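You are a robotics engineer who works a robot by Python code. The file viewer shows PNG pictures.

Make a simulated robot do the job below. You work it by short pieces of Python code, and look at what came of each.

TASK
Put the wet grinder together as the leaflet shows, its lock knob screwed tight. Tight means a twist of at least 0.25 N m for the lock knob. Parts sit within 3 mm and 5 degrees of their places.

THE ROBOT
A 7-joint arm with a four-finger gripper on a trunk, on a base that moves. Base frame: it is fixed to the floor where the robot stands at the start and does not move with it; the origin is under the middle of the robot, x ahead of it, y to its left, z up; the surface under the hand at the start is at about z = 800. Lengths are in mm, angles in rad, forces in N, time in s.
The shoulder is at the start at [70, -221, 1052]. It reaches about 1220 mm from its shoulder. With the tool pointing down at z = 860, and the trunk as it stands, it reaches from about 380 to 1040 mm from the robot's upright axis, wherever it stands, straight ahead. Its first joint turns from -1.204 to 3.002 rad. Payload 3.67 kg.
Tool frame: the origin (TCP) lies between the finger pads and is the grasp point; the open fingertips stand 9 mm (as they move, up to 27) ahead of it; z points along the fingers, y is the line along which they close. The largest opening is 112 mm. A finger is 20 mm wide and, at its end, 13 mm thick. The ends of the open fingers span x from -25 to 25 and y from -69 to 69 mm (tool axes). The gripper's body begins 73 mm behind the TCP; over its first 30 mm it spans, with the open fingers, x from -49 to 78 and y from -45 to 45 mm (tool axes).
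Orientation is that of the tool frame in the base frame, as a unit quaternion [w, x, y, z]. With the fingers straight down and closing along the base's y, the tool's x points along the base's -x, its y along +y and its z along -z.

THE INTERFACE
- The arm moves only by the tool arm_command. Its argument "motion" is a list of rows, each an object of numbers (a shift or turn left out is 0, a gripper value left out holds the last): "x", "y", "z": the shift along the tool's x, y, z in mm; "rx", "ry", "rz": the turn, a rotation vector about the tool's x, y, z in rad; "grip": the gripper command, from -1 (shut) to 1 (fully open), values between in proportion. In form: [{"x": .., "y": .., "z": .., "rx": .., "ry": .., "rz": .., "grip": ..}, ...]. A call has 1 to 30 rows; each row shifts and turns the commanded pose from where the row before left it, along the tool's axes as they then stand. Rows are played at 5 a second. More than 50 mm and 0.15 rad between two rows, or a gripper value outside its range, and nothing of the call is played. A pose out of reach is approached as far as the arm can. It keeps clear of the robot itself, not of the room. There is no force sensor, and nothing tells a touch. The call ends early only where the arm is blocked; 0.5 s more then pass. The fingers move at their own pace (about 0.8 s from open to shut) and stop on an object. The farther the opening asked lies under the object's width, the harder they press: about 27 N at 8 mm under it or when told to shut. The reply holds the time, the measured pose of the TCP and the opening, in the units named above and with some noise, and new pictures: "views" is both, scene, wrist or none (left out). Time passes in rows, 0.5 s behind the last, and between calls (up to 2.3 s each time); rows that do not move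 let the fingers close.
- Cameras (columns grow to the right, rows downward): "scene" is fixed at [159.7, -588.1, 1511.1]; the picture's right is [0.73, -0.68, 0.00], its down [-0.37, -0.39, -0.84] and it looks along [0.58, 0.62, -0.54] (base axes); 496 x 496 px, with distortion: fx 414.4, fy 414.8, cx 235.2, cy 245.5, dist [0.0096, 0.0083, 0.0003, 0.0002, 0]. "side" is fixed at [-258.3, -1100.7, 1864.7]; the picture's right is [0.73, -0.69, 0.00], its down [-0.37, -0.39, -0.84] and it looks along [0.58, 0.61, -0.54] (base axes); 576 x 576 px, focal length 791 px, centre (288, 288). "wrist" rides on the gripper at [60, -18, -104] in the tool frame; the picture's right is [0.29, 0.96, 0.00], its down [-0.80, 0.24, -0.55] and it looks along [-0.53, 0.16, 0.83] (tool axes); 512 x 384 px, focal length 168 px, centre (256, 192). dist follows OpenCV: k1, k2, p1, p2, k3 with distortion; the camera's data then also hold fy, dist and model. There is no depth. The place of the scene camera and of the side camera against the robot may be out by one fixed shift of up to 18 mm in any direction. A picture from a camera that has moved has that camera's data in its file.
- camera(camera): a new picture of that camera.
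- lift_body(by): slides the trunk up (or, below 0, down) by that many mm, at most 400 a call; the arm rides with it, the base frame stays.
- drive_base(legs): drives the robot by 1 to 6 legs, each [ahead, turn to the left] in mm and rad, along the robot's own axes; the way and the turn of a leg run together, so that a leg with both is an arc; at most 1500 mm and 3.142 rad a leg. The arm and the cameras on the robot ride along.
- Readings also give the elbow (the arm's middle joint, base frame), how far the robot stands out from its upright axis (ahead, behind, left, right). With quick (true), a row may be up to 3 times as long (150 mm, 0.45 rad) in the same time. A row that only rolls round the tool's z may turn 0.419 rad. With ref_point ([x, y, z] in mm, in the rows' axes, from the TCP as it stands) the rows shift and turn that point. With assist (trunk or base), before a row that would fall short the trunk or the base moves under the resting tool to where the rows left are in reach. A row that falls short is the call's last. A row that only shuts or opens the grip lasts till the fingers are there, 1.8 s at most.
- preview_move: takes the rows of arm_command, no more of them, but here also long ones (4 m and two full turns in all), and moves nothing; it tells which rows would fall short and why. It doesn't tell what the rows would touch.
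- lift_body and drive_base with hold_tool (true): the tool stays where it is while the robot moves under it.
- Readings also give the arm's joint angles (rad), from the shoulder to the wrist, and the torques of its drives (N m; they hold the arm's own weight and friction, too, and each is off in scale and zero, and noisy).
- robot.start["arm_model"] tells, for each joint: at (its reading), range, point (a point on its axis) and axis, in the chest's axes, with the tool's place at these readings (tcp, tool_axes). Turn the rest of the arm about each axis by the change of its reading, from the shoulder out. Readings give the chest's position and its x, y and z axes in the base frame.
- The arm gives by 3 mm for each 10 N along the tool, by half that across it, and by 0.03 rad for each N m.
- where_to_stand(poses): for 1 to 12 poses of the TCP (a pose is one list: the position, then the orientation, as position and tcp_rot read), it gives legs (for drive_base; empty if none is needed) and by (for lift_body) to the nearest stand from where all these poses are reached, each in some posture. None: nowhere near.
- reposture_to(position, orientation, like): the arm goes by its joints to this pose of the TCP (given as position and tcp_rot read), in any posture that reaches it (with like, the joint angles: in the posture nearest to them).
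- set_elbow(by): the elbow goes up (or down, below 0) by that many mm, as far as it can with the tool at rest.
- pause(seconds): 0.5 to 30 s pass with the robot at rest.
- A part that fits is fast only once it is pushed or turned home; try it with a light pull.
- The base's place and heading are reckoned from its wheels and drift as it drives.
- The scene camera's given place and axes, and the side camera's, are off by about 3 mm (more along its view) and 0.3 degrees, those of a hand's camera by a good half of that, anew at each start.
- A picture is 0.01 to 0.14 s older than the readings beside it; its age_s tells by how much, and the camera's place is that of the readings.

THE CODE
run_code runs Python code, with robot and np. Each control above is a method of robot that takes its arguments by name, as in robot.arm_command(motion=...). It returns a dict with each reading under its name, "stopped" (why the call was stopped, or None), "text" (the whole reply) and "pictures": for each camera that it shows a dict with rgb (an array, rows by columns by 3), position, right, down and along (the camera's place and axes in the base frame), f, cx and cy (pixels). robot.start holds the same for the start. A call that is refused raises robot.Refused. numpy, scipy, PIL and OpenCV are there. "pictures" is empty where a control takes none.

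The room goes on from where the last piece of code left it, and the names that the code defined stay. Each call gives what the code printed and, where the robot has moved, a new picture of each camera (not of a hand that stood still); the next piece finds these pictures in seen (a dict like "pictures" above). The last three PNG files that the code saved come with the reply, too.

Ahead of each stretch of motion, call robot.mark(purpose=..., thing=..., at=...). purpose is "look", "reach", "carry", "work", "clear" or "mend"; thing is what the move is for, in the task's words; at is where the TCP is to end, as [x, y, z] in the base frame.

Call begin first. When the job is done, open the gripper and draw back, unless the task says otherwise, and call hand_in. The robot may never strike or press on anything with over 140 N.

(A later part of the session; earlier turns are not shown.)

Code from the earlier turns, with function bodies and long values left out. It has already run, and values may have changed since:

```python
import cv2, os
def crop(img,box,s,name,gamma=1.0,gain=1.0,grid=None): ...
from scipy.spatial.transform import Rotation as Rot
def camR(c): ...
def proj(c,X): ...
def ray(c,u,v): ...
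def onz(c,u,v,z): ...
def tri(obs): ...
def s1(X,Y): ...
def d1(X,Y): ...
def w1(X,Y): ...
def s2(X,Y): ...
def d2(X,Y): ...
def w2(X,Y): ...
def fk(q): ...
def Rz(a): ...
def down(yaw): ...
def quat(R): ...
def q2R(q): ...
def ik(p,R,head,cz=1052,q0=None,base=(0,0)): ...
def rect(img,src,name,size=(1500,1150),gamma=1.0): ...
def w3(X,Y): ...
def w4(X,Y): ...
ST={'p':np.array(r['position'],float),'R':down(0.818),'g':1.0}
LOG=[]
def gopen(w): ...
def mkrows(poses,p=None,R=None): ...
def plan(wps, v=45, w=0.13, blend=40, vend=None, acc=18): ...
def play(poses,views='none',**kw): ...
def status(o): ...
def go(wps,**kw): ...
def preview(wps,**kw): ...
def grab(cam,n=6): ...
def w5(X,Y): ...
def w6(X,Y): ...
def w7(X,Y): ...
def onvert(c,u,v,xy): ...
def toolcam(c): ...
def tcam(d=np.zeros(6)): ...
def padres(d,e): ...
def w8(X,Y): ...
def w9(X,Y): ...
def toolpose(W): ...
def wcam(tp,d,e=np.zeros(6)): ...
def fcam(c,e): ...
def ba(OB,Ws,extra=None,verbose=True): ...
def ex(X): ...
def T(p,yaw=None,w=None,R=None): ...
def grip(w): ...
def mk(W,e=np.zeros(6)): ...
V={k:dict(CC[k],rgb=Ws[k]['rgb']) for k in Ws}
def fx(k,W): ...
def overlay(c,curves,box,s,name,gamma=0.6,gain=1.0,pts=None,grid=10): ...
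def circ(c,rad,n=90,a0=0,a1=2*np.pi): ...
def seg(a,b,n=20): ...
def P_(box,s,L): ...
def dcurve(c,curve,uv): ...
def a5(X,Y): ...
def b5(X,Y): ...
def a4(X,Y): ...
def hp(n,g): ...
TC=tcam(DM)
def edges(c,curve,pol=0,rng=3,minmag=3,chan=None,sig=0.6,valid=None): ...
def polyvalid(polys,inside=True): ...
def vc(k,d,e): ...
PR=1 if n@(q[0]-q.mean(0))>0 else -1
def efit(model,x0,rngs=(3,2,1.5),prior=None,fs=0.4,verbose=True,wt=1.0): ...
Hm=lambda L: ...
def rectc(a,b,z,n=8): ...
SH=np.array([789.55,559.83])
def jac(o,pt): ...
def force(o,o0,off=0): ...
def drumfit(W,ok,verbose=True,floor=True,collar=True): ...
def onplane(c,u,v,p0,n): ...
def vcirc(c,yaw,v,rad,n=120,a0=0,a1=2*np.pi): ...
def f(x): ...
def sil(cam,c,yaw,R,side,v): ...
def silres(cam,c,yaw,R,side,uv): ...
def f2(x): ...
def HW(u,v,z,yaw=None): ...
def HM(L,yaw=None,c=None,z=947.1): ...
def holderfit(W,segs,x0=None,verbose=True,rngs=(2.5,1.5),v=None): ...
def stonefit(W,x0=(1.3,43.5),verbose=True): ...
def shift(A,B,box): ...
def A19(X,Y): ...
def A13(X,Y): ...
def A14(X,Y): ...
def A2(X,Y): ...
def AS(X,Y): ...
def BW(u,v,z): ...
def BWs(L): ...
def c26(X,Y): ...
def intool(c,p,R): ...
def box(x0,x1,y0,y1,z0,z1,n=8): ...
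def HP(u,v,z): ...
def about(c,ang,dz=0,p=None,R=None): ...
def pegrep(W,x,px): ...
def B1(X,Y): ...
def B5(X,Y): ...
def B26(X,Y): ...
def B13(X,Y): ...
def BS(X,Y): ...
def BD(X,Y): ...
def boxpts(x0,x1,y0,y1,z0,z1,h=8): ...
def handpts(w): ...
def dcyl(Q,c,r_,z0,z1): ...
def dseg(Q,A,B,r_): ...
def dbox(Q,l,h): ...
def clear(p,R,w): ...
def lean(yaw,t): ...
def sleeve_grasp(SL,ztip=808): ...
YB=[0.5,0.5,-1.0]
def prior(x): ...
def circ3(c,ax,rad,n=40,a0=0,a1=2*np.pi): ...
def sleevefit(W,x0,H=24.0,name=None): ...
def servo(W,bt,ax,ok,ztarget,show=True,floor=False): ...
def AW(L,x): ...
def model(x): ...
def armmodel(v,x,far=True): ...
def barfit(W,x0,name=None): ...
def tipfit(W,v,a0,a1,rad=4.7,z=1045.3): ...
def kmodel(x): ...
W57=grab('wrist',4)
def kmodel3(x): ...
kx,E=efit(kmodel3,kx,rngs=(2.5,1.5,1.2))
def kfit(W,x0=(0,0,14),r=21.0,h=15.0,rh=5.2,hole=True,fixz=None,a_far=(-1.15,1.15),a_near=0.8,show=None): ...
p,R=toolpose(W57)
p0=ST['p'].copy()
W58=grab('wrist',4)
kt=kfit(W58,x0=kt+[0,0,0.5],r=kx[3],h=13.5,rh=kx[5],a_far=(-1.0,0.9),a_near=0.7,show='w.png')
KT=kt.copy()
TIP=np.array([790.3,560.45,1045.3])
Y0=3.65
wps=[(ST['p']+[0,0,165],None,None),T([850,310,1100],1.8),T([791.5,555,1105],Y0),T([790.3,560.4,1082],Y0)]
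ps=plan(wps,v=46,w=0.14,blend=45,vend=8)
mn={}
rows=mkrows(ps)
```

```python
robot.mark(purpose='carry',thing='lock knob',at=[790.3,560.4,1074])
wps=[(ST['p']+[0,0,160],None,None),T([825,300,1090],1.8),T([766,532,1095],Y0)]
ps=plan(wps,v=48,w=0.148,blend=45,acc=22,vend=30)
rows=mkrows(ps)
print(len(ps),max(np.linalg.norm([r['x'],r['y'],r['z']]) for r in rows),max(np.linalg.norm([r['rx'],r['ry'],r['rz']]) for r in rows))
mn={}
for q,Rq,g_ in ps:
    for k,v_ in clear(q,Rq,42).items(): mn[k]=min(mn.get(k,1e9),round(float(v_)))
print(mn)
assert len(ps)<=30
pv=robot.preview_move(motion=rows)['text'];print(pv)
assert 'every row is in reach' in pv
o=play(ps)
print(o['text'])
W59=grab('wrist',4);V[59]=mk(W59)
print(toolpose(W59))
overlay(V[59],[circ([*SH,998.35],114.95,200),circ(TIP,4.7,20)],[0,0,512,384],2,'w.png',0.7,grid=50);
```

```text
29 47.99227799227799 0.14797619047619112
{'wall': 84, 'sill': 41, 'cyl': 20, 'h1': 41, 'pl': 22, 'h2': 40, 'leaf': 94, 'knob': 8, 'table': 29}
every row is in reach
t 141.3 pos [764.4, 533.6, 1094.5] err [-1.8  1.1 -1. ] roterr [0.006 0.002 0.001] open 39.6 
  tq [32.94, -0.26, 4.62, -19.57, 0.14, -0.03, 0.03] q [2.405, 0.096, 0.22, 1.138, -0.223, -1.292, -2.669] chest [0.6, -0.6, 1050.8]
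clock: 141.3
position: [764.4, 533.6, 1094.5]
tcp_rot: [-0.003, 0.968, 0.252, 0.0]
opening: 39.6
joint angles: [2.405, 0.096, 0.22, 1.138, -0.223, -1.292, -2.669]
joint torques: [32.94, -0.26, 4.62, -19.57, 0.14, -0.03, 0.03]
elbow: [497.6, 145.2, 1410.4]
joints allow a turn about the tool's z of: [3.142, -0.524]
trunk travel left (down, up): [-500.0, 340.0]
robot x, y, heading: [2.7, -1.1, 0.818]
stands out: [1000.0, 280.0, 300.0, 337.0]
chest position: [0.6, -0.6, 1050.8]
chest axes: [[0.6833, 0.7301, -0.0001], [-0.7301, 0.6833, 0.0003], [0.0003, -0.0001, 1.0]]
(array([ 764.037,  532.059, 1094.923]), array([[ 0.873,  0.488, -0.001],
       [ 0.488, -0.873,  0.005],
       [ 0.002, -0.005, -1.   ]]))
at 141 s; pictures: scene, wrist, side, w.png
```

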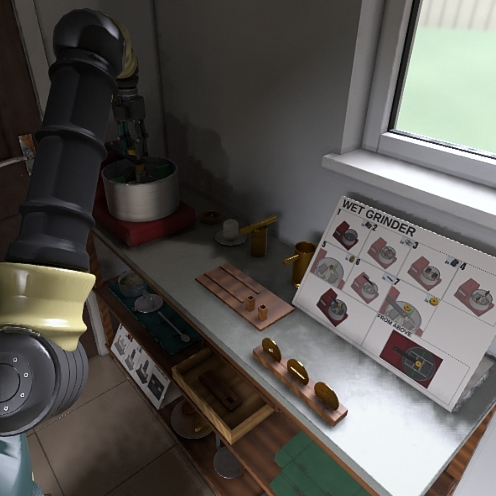

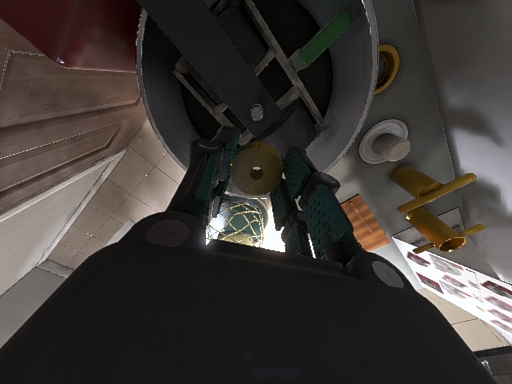

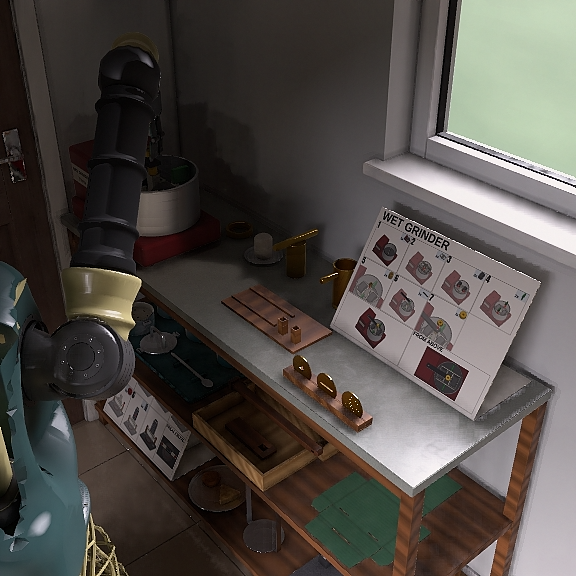

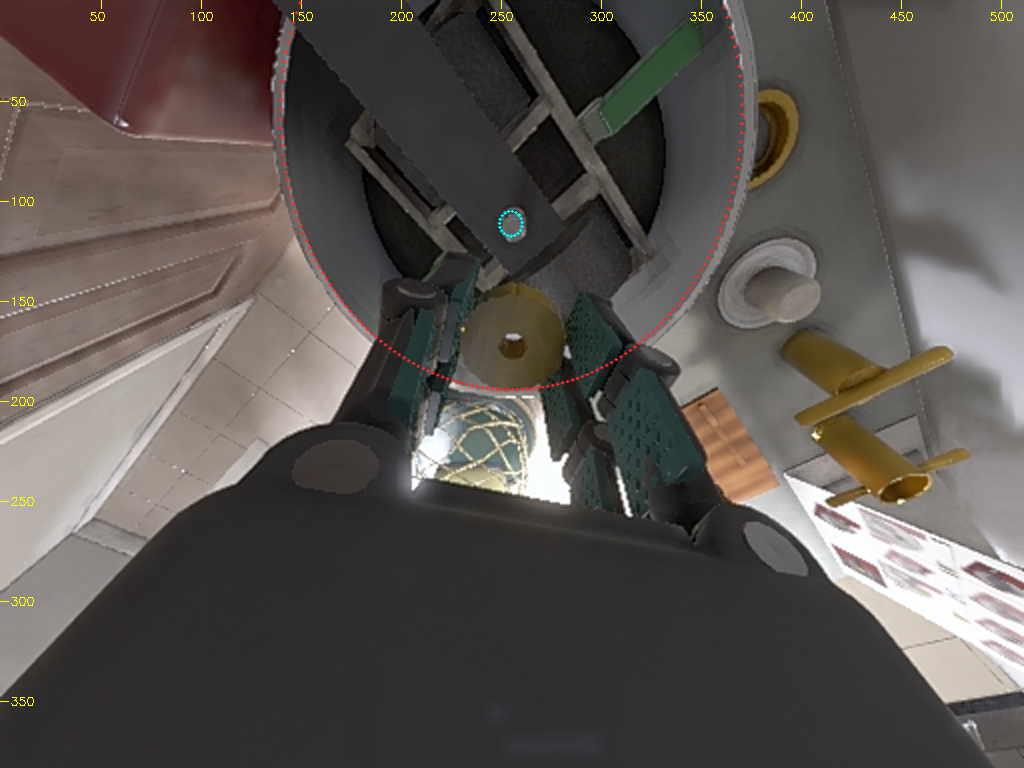

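```python
K="joints allow a turn about the tool's z of"
for o_ in LOG[-22:]: print(o_['clock'],o_.get(K),o_['joint angles'][5:],o_['position'])
print(robot.start['arm_model'])
def rim3(q): return (q[0]<180 or q[0]>335) and q[1]>25
p,R,v=drumfit(W59,rim3,collar=False,floor=False)
def tmodel(x): return [(v,circ([x[0],x[1],1045.3],x[2],24),dict(pol=PR,minmag=3))]
tx,E=efit(tmodel,[*TIP[:2],5.0],rngs=(2.5,1.5))
overlay(v,[circ([tx[0],tx[1],1045.3],tx[2],24),circ([*TIP[:2],1045.3],4.2,24),circ([*TIP[:2],1031],5.75,24)],[235,92,275,132],20,'s.png',0.6,1.3)
kt=kfit(W59,x0=KT,r=kx[3],h=13.5,rh=kx[5],a_far=(-1.0,0.9),a_near=0.7,show='w.png')
overlay(v,[circ([*SH,998.35],114.95,200)],[120,0,400,210],4,'d.png',0.7);
```

```text
90.0 [2.967, -1.396] [-1.136, -1.922] [717.4, 563.8, 984.0]
96.3 [2.967, -4.538] [-0.698, 0.449] [968.8, 47.8, 914.1]
97.8 [2.967, -4.538] [-0.609, 0.436] [989.0, 35.0, 835.9]
98.6 [2.967, -4.538] [-0.609, 0.44] [986.6, 37.3, 836.8]
103.3 [0.524, -4.363] [-1.223, 0.791] [785.1, 560.0, 1111.2]
104.5 [0.698, -4.363] [-1.194, 0.78] [788.9, 559.8, 1087.1]
106.2 [0.873, -4.363] [-1.196, 0.78] [787.9, 559.4, 1073.0]
108.0 [0.873, -4.363] [-1.129, 0.778] [787.3, 559.0, 1034.7]
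108.8 [0.873, -4.363] [-1.133, 0.78] [788.3, 559.7, 1034.1]
114.1 [5.934, -1.222] [-0.552, -2.089] [715.4, -265.6, 890.1]
115.4 [5.934, -1.396] [-0.436, -2.096] [716.0, -264.2, 830.4]
116.5 [5.934, -1.396] [-0.436, -2.094] [716.3, -264.1, 830.4]
122.2 [3.84, -2.443] [-1.588, -0.714] [795.0, 645.8, 1092.0]
123.3 [3.84, -2.443] [-1.553, -0.724] [795.3, 643.1, 1079.4]
125.0 [3.84, -2.443] [-1.524, -0.735] [796.2, 644.5, 1063.0]
126.6 [3.84, -2.443] [-1.501, -0.747] [796.0, 645.1, 1052.5]
127.3 [3.84, -2.443] [-1.499, -0.745] [795.9, 645.0, 1052.5]
128.3 [3.84, -2.443] [-1.497, -0.747] [796.2, 645.1, 1052.2]
132.7 [3.491, -4.014] [-0.888, -0.257] [907.7, 70.1, 885.2]
133.8 [3.491, -4.014] [-0.813, -0.276] [908.0, 70.0, 830.6]
135.1 [3.491, -4.014] [-0.813, -0.276] [908.0, 71.0, 831.2]
141.3 [3.142, -0.524] [-1.292, -2.669] [764.4, 533.6, 1094.5]
{'at': [2.95938, 0.00524, -0.22689, 1.74079, 0.0377, -1.22225, -0.23702], 'range': [[-1.15192, 2.96706], [-0.40143, 2.56563], [-2.56563, 2.56563], [0.03491, 2.51327], [-2.86234, 2.86234], [-2.00713, 2.00713], [-3.00197, 3.00197]], 'point': [[69.9, -135.8, 0.1], [69.9, -221.1, 0.2], [98.1, -221.9, 153.6], [199.0, -231.9, 505.1], [351.8, -267.5, 487.0], [650.0, -339.6, 375.6], [650.0, -339.6, 320.6]], 'axis': [[0.0, -1.0, 0.0003], [0.9835, -0.0001, -0.181], [0.181, -0.005, 0.9835], [0.2222, 0.9743, -0.036], [0.9136, -0.221, -0.3413], [-0.2349, -0.972, 0.0006], [0.0002, -0.0006, -1.0]], 'slides': [False, False, False, False, False, False, False], 'tcp': [650.0, -339.7, 154.1], 'tool_axes': [[-1.0, 0.0, -0.0002], [0.0, 1.0, -0.0006], [0.0002, -0.0006, -1.0]]}
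fit [ 0.07   1.903 -0.992  0.001  0.     0.   ] n [72] med res 0.11
tool [ 764.107  533.962 1093.93 ] [ 0.001  0.008 -2.631]
fit [791.063 562.053   4.989] n [8] med res 0.1
fit [ 0.125  0.029 13.502] n [28, 9, 22] med res 0.32
at 141 s; pictures: s.png, w.png, d.png
```

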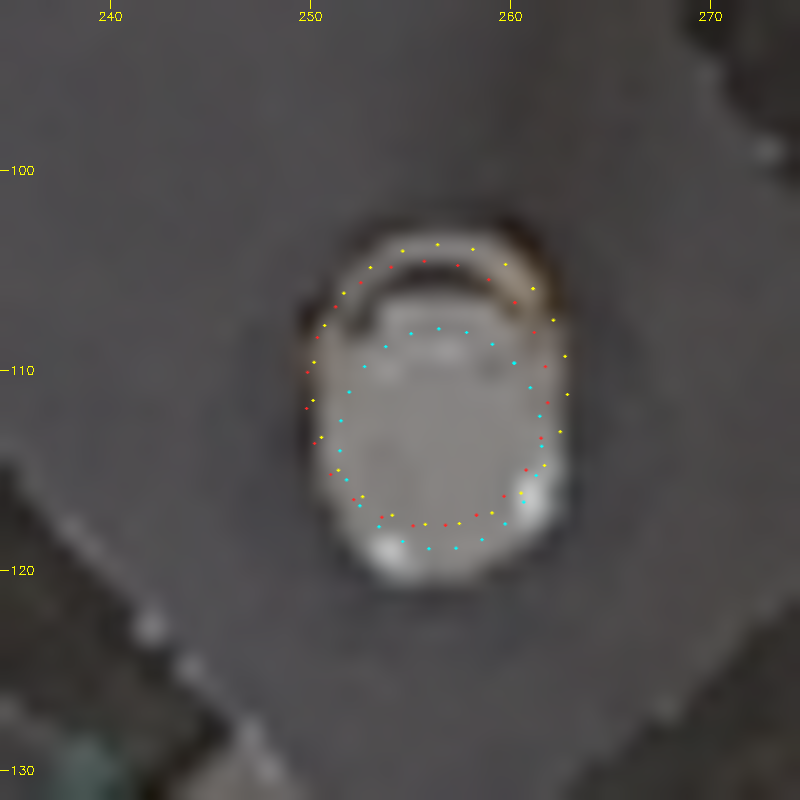

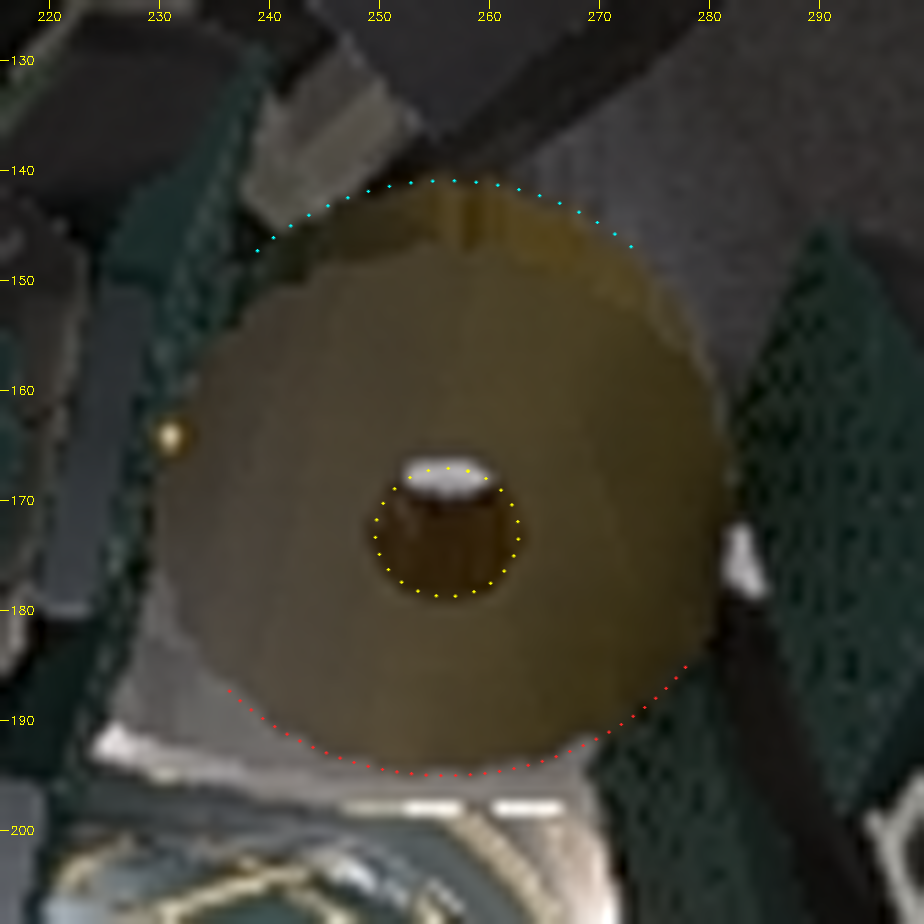

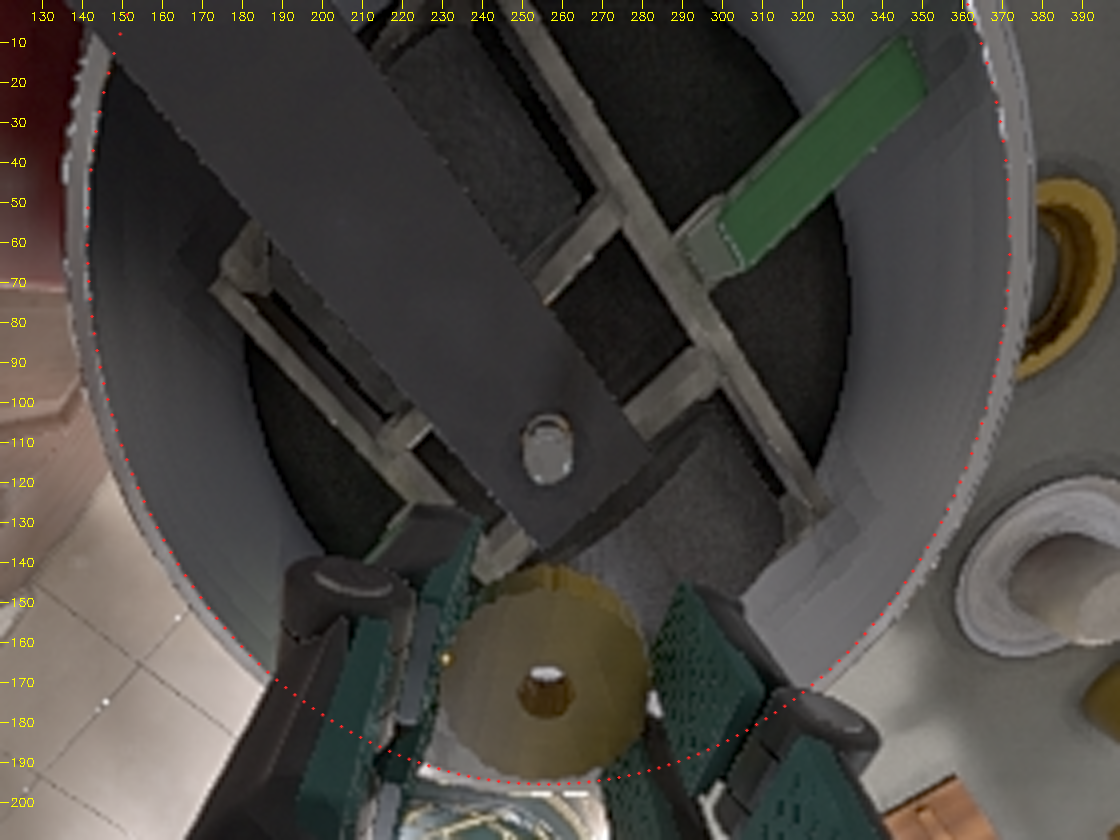

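```python
a=np.arctan2(*(v['position'][:2]-TIP[:2])[::-1]);print(a,v['position'])
def tmodel(x): return [(v,circ([x[0],x[1],1044.6],x[2],24,a+np.pi-1.75,a+np.pi+1.75),dict(pol=-PR,minmag=3))]
tx,E=efit(tmodel,[*TIP[:2],5.0],rngs=(2.5,1.5),prior=lambda x:[5*(x[2]-5)])
overlay(v,[circ([tx[0],tx[1],1044.6],tx[2],24),circ([tx[0],tx[1],1031],5,24)],[235,92,275,132],20,'s.png',0.6,1.3)
base=[T([790.3,560.4,1075],Y0)]
r0=mkrows(base)
for step in (0.4,0.15):
    n=min(29,int(5.7/step))
    print(step,robot.preview_move(motion=r0+[dict(rz=step)]*n)['text'])
print(robot.preview_move(motion=r0+[dict(rz=0.4,z=0.1)]*14)['text'])
```

```text
0.8141235978028959 [ 806.312  577.41  1197.327]
fit [789.967 560.095   4.996] n [24] med res 0.08
0.4 every row is in reach
0.15 every row is in reach
every row is in reach
at 141 s; pictures: scene, wrist, side, s.png
```

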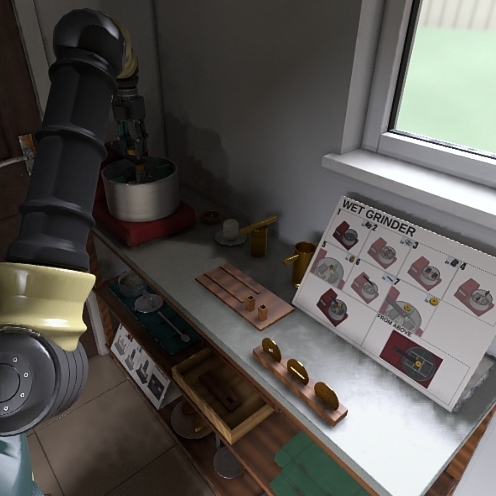

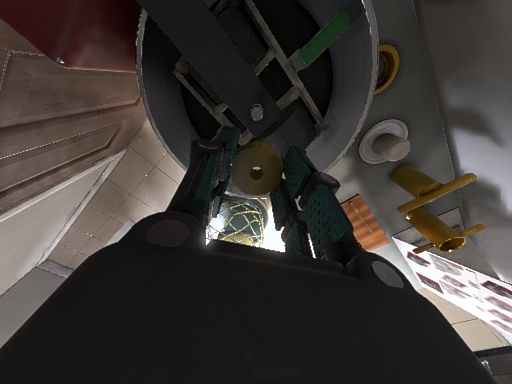

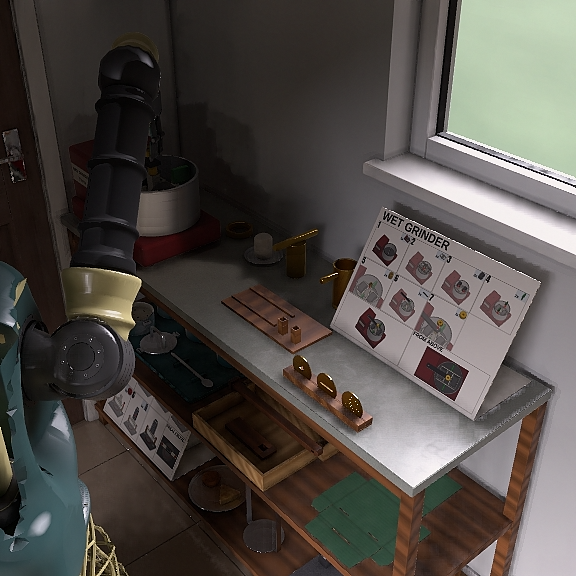

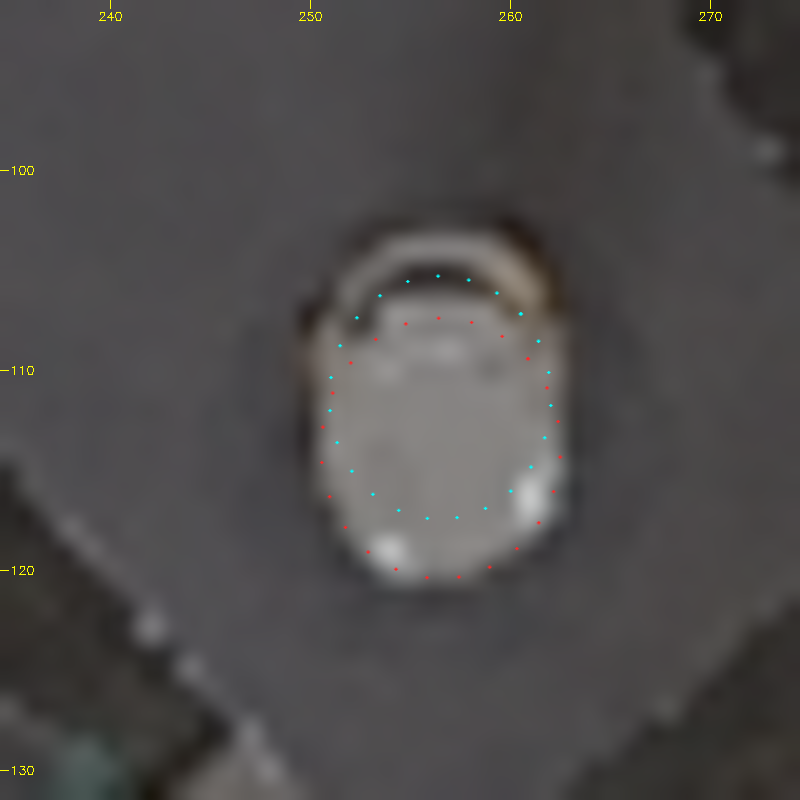

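```python
TIPk=np.array([790.05,560.2]);KT=np.array([0.2,0.0,13.4]);KB=np.array([0.2,0,29.0])
def kservo(p,R,zb,gain=1.0):
    A=R@[0,0,1.];rv=np.cross(A,[0,0,-1.])*gain;Rc=Rot.from_rotvec(rv).as_matrix()
    print('knob bottom',p+R@KB,'off',(p+R@KB)[:2]-TIPk,'axis',A)
    return np.r_[TIPk,zb]-Rc@R@KB-p,Rc
d,Rc=kservo(p,R,1050.5,0.7);print(d)
tgt=ST['p']+d
o=go([(tgt+[-3,-3,9],Rc@ST['R'],None),(tgt,None,None)],v=20,acc=12,vend=5,blend=8)
W60=grab('wrist',4)
def rim4(q): return (q[0]<178 or q[0]>340) and q[1]>8 and not (q[0]<200 and q[1]<60 and q[0]>150)
p,R,v=drumfit(W60,rim4,collar=False,floor=False);V[60]=v
d,Rc=kservo(p,R,1050.5);print(d,toolpose(W60)[0])
overlay(v,[circ([*SH,998.35],114.95,200)],[90,0,430,260],3,'w.png',0.7,grid=20);
```

```text
knob bottom [ 764.26   534.226 1064.931] off [-25.79  -25.974] axis [-0.001  0.006 -1.   ]
[ 25.775  26.09  -14.43 ]
t 142.4 pos [791.6, 558.0, 1080.0] err [-0.4 -0.6 -1.1] roterr [ 0.001 -0.004 -0.001] open 39.6 
  tq [35.32, 0.03, 4.38, -19.43, 0.03, -0.02, 0.01] q [2.311, 0.082, 0.223, 0.993, -0.23, -1.342, -2.684] chest [0.6, -0.6, 1050.8]
fit [ 0.512  2.084 -0.185  0.001  0.    -0.   ] n [78] med res 0.17
tool [ 791.497  559.423 1079.846] [ 0.005 -0.003 -2.634]
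knob bottom [ 791.789  559.488 1050.847] off [ 1.739 -0.712] axis [ 0.004 -0.001 -1.   ]
[-1.622  0.679 -0.346] [ 790.985  557.339 1080.031]
at 142 s; pictures: scene, wrist, side, w.png
```

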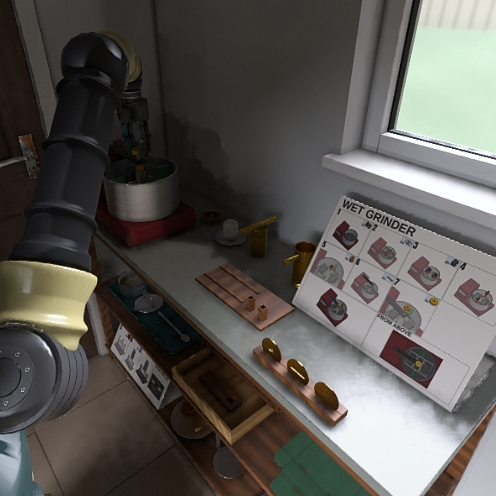

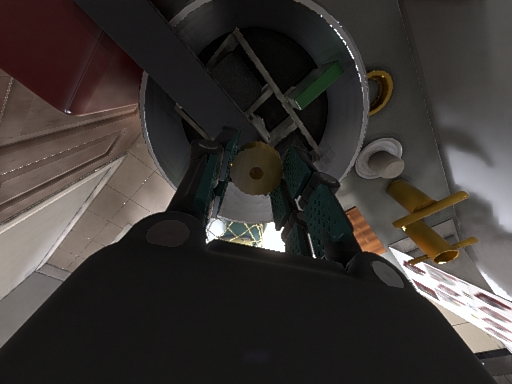

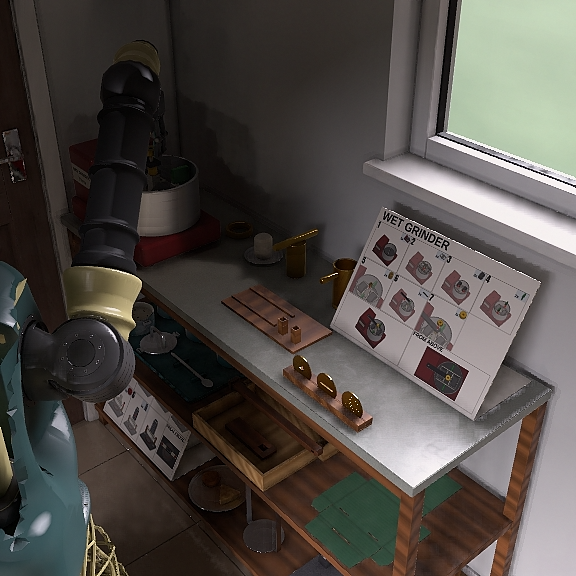

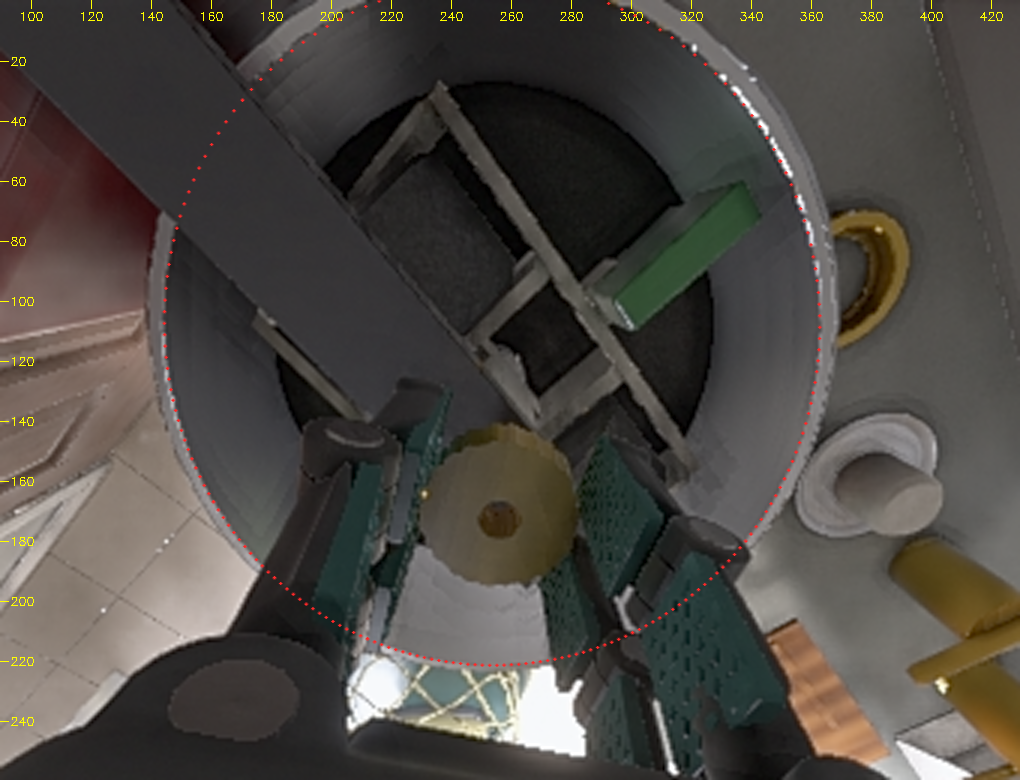

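```python
def rim5(q):
    u,w_=q
    if w_<6: return False
    if w_>170 and 165<u<345: return False
    if u<180 and w_<82 and w_>18: return False
    return True
p,R,v=drumfit(W60,rim5,collar=False,floor=False)
d,Rc=kservo(p,R,1047.8,0.7);print(d)
o=go([(ST['p']+d,Rc@ST['R'],None)],v=3,acc=3)
W61=grab('wrist',4)
p,R,v=drumfit(W61,rim5,collar=False,floor=False);V[61]=v
d,Rc=kservo(p,R,1047.8);print(d,toolpose(W61)[0])
```

```text
fit [ 0.166  1.61   0.103  0.001  0.    -0.   ] n [81] med res 0.25
tool [ 791.15   558.949 1080.135] [ 0.005 -0.003 -2.634]
knob bottom [ 791.44   559.012 1051.135] off [ 1.39  -1.188] axis [ 0.004 -0.001 -1.   ]
[-1.309  1.164 -3.335]
t 143.1 pos [790.7, 559.9, 1078.9] err [0.  0.1 1.2] roterr [ 0.    -0.007 -0.001] open 39.6 
  tq [35.43, -0.39, 4.27, -19.84, 0.01, 0.0, 0.05] q [2.311, 0.08, 0.225, 0.998, -0.23, -1.337, -2.683] chest [0.8, -0.5, 1050.8]
fit [-0.344  0.854 -0.128  0.001  0.     0.   ] n [82] med res 0.25
tool [ 789.539  559.929 1077.467] [ 0.006 -0.002 -2.634]
knob bottom [ 789.851  560.007 1048.468] off [-0.199 -0.193] axis [ 0.005 -0.001 -1.   ]
[ 0.336  0.173 -0.667] [ 789.883  559.075 1077.595]
at 143 s; pictures: scene, wrist, side
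```

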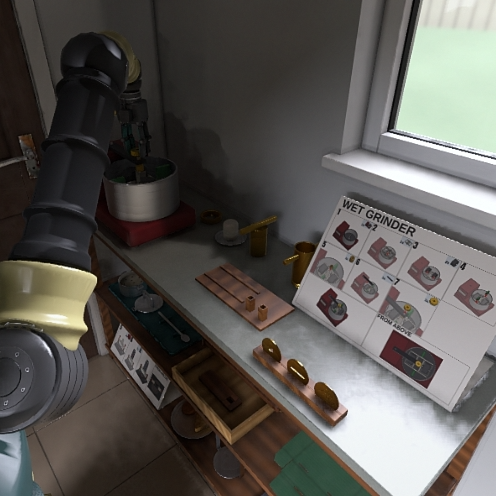

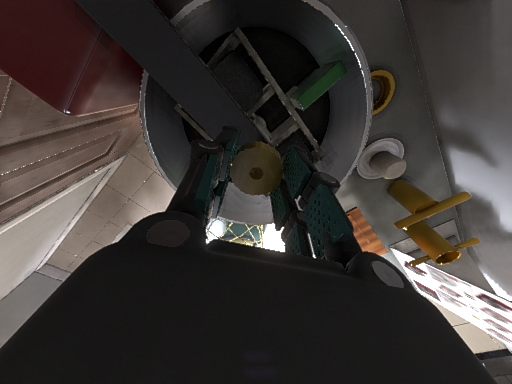

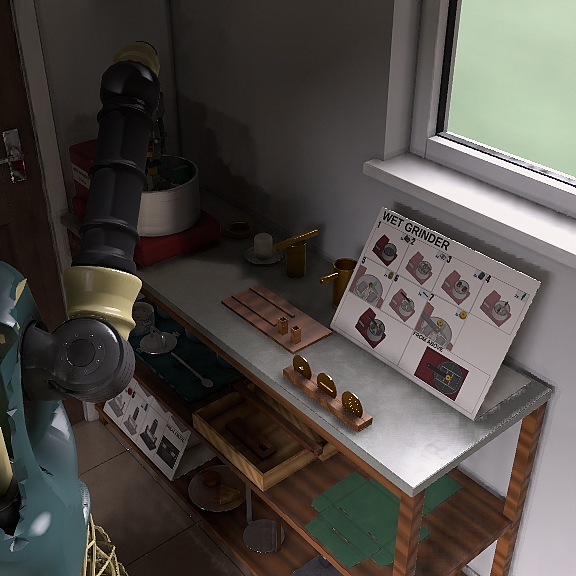

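```python
O_free=LOG[-1]
p0=ST['p'].copy()
o=play([(p0+[0.2,0.15,-dz],ST['R'],None) for dz in (1.5,3,4.5,6,7.5)])
force(o,O_free,28)
W62=grab('wrist',4)
p,R,v=drumfit(W62,rim5,collar=False,floor=False);V[62]=v
kservo(p,R,1045);print(toolpose(W62)[0], 'cmd',ST['p'])
print('knob shift',shift(W61,W62,[232,138,282,200]))
crop(W62['rgb'],[216,125,300,209],10,'w.png',0.6,1.5,10);
```

```text
t 144.5 pos [789.3, 561.0, 1069.4] err [-1.6  1.1 -0.8] roterr [ 0.002 -0.007 -0.001] open 39.6 
  tq [34.37, 0.56, 3.82, -19.74, -0.35, 0.08, -0.02] q [2.309, 0.084, 0.225, 1.011, -0.23, -1.323, -2.681] chest [0.5, -0.5, 1050.8]
force on tool [-1.4  0.5  1. ] dtau [-1.06  0.95 -0.45  0.1  -0.36  0.08 -0.07] res [-0.19  0.07  0.47 -0.08 -0.01 -0.   -0.07]
fit [ 0.345  0.616 -0.208  0.001  0.     0.   ] n [80] med res 0.21
tool [ 789.295  560.062 1069.863] [ 0.004 -0.001 -2.633]
knob bottom [ 789.558  560.155 1040.864] off [-0.492 -0.045] axis [ 0.003 -0.    -1.   ]
[ 788.95   559.445 1070.071] cmd [ 790.865  559.904 1070.235]
knob shift [ 0.002 -0.018  0.827]
at 145 s; pictures: scene, wrist, side, w.png
```

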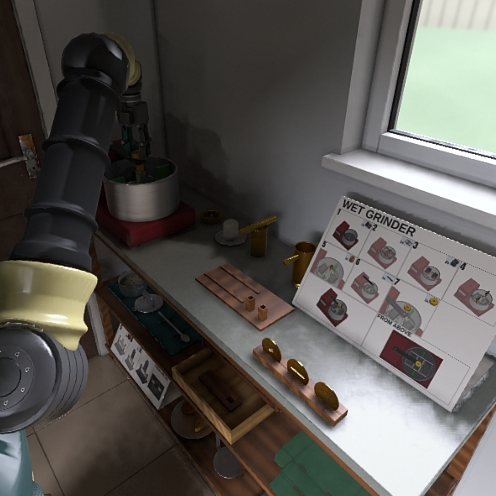

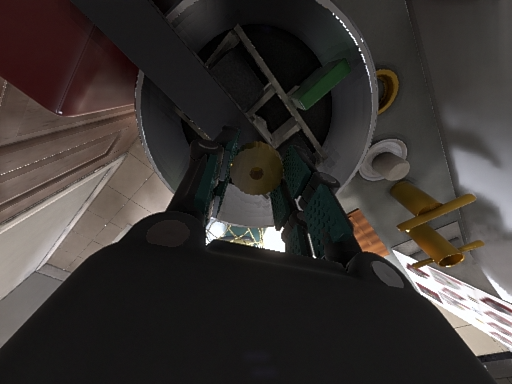

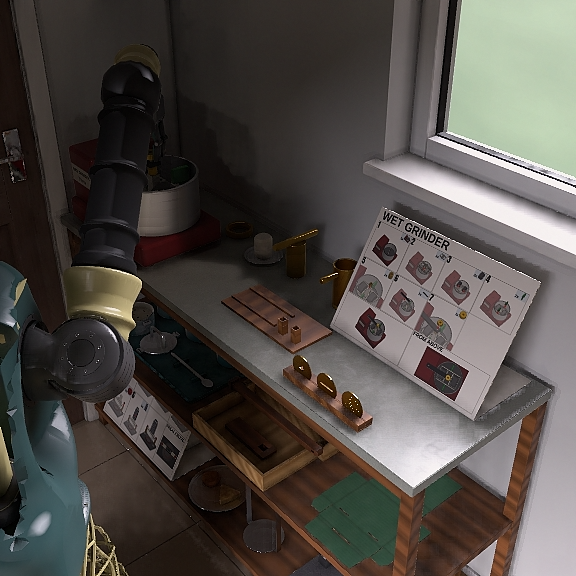

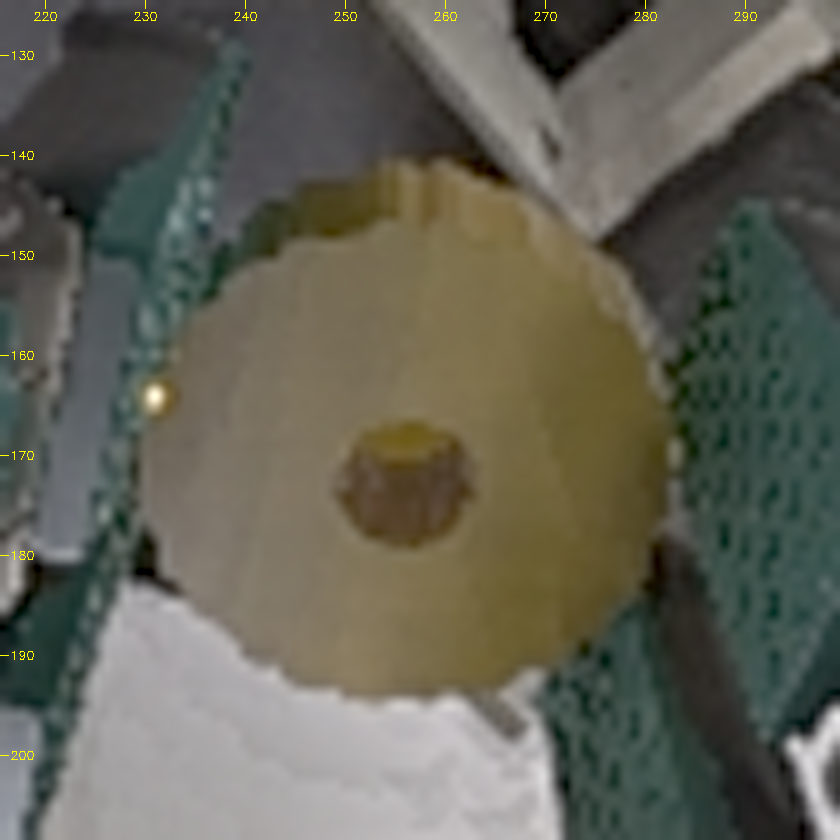

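```python
p0=ST['p'].copy()
o=play([(p0+[0,0,-dz],ST['R'],None) for dz in (1.5,3,4.5)])
force(o,O_free,28)
W63=grab('wrist',4)
p,R,v=drumfit(W63,rim5,collar=False,floor=False);V[63]=v
kservo(p,R,1045);print(toolpose(W63)[0], 'cmd',ST['p'])
print('knob shift',shift(W61,W63,[232,138,282,200]))
crop(W63['rgb'],[216,125,300,209],10,'w.png',0.6,1.5,10);
```

```text
t 145.4 pos [789.3, 561.0, 1069.4] err [-1.6  1.1  3.7] roterr [ 0.003 -0.     0.001] open 39.6 
  tq [29.79, -0.41, 1.9, -14.52, -0.46, -0.12, 0.07] q [2.306, 0.084, 0.227, 1.005, -0.23, -1.326, -2.681] chest [-0.6, -1.2, 1052.8]
force on tool [-1.2  1.4  8.4] dtau [-5.64 -0.02 -2.37  5.32 -0.47 -0.12  0.02] res [ 1.73 -1.07 -0.45  1.5  -0.01  0.02  0.02]
fit [ 1.048  0.895 -0.255  0.001 -0.    -0.   ] n [80] med res 0.18
tool [ 789.718  560.023 1069.749] [-0.001  0.001 -2.633]
knob bottom [ 789.857  560.138 1040.749] off [-0.193 -0.062] axis [-0.001  0.001 -1.   ]
[ 788.67   559.127 1070.004] cmd [ 790.865  559.904 1065.735]
knob shift [-0.017 -0.023  0.812]
at 145 s; pictures: scene, wrist, side, w.png
```

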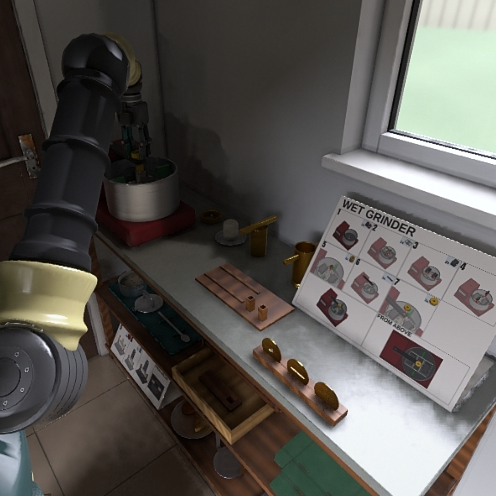

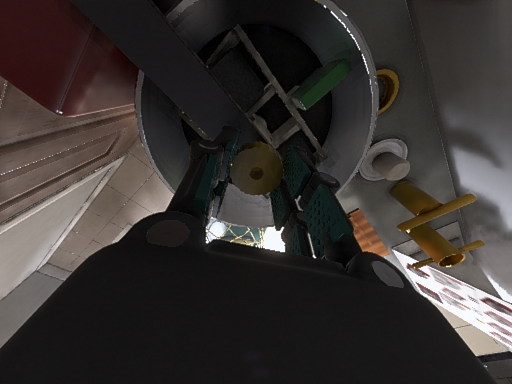

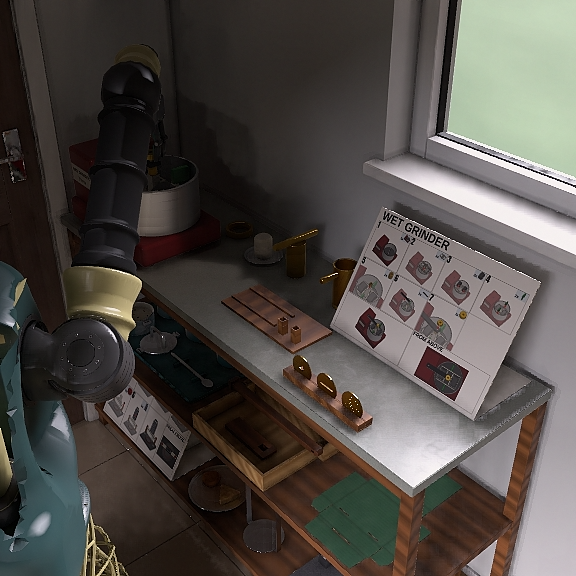

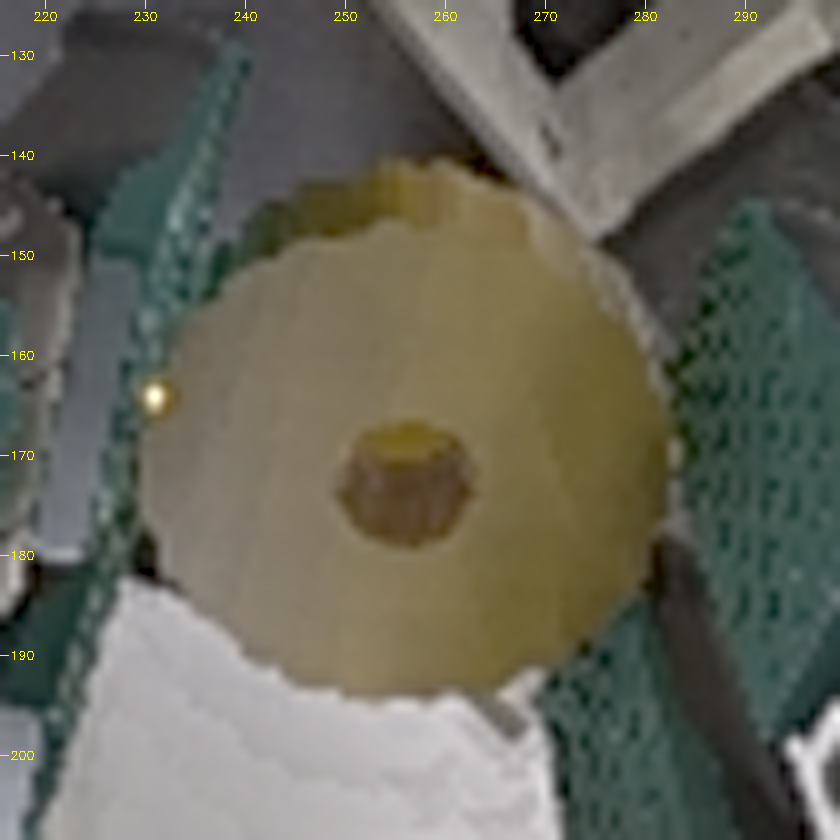

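```python
def roll(steps,grip=None,dz=0):
    ps=[];R_=ST['R'];p_=ST['p'].copy();rows=[]
    for s_ in steps:
        r=dict(rz=float(s_))
        if grip is not None: r['grip']=float(grip)
        rows.append(r);R_=R_@Rot.from_rotvec([0,0,s_]).as_matrix()
    out=robot.arm_command(motion=rows,views='none')
    ST['R']=R_
    if grip is not None: ST['g']=grip
    LOG.append({k:v for k,v in out.items() if k!='pictures'})
    if out['stopped']: print('STOPPED',out['text'])
    status(out);print('  roll room',out[K]);return out
def ctp(n=6):
    W=grab('wrist',n);pp,RR=toolpose(W);print('  toolpose',pp.round(2),'axis',RR[:,2].round(4),'yaw',np.arctan2(-RR[1,0],-RR[0,0]).round(4),'cmd yaw',np.arctan2(-ST['R'][1,0],-ST['R'][0,0]).round(4),'cmd p',ST['p'].round(2));return W
robot.mark(purpose='work',thing='lock knob',at=[790,560.2,1060])
o=roll([0.15,0.25,0.3,0.3,0.3,0.3,0.3,0.3,0.3,0.2])
force(o,O_free,28)
W64=ctp()
print('knob shift',shift(W63,W64,[232,138,282,200]))
crop(W64['rgb'],[216,125,300,209],10,'w.png',0.6,1.5,10);
```

```text
t 147.8 pos [789.9, 559.4, 1070.2] err [-1.  -0.5  4.5] roterr [ 0.006 -0.003  0.003] open 39.6 
  tq [29.25, 3.18, -5.32, -14.94, 0.28, -0.16, 0.04] q [2.295, -0.192, -0.311, 1.011, 0.368, -1.34, -0.291] chest [-0.5, -1.3, 1052.9]
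  roll room [1.92, -3.142]
force on tool [0.3 0.4 5.5] dtau [-6.18  3.57 -9.59  4.9   0.27 -0.16 -0.01] res [ -1.35   3.64 -10.38   2.28   0.31  -0.03  -0.01]
  toolpose [ 789.48  560.59 1070.04] axis [ 0.002  0.003 -1.   ] yaw 0.9531 cmd yaw 0.95 cmd p [ 790.87  559.9  1065.73]
knob shift [0.985 3.963 0.144]
at 148 s; pictures: scene, wrist, side, w.png
```

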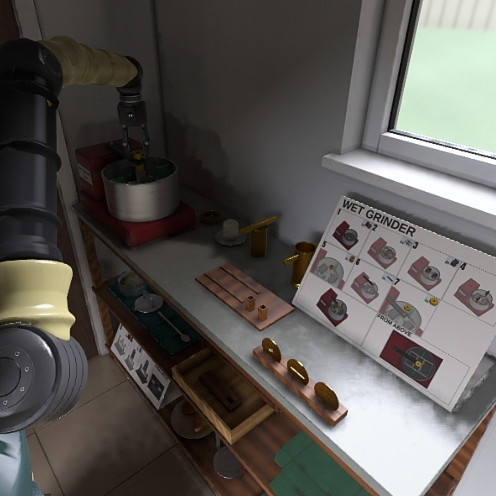

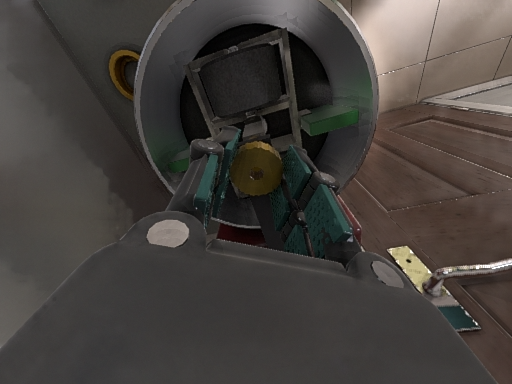

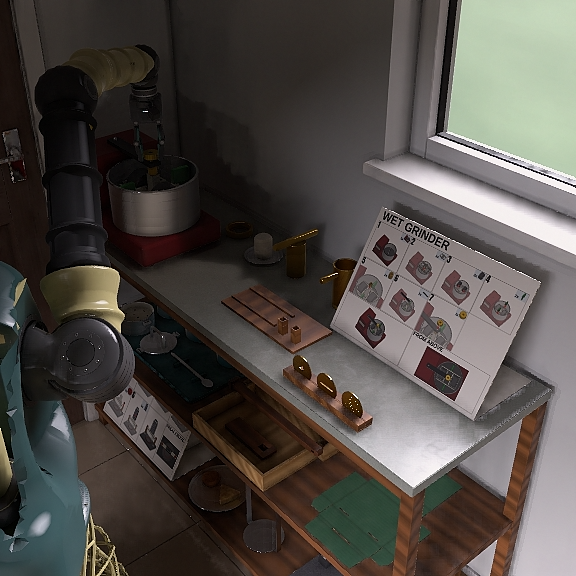

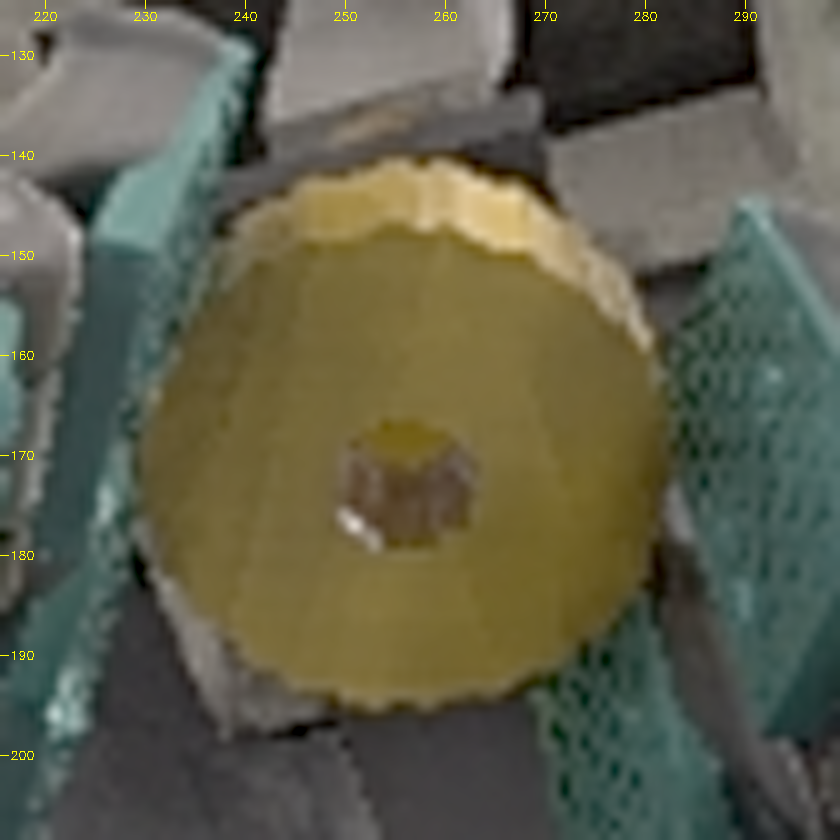

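```python
GP=np.array([(165,400),(165,215),(183,190),(190,138),(222,122),(243,126),(243,140),(285,140),(292,142),(315,168),(342,178),(345,200),(360,250),(360,400)])
def rimauto(W):
    v0=mk(W)
    u=np.array([np.cos(-0.057+np.pi/2),np.sin(-0.057+np.pi/2),0]);n=np.array([u[1],-u[0],0])
    c0=np.r_[TIPk,0]
    pts=np.array([c0+u*a_+n*b_+[0,0,z_] for a_ in (-22,60,130,200) for b_ in (-21,21) for z_ in (1021,1033)])
    pts=pts[((pts-v0['position'])@v0['along'])>10]
    hull=cv2.convexHull(proj(v0,pts).astype(np.float32))
    def ok(q):
        if q[1]<6: return False
        if cv2.pointPolygonTest(GP.astype(np.float32),(float(q[0]),float(q[1])),True)>-3: return False
        if cv2.pointPolygonTest(hull,(float(q[0]),float(q[1])),True)>-2: return False
        return True
    return ok
def kstate(W,name=None,x0=None):
    p,R,v=drumfit(W,rimauto(W),collar=False,floor=False,verbose=False)
    k=kfit(W,x0=KT if x0 is None else x0,r=kx[3],h=13.5,rh=kx[5],a_far=(-1.0,0.7),a_near=0.6,show=name)
    print('   tool',p.round(2),'knob in tool',k.round(2),'knob top',(p+R@k).round(2))
    return p,R,k,v
for W in (W62,W63,W64): r_=kstate(W,'w.png')
crop(np.hstack([W63['rgb'][155:190,240:272],W64['rgb'][155:190,240:272]]),[0,0,64,35],16,'s.png',0.6,1.5);
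S=fx('S',grab('scene',8));D=fx('D',grab('side',8))
crop(np.hstack([S['rgb'][125:185,112:162],D['rgb'][125:185,126:176]]),[0,0,100,60],11,'d.png',0.55,2.2);
```

```text
fit [ 0.196  0.036 13.736] n [27, 13, 24] med res 0.2
   tool [ 789.31  560.08 1069.83] knob in tool [ 0.2   0.04 13.74] knob top [ 789.54  560.15 1056.09]
fit [ 0.246  0.06  13.643] n [28, 13, 24] med res 0.2
   tool [ 789.73  560.04 1069.73] knob in tool [ 0.25  0.06 13.64] knob top [ 789.95  560.11 1056.09]
fit [-0.053  0.196 13.857] n [25, 20, 10] med res 0.23
   tool [ 789.86  560.1  1068.91] knob in tool [-0.05  0.2  13.86] knob top [ 789.75  560.3  1055.05]
at 148 s; pictures: w.png, s.png, d.png
```

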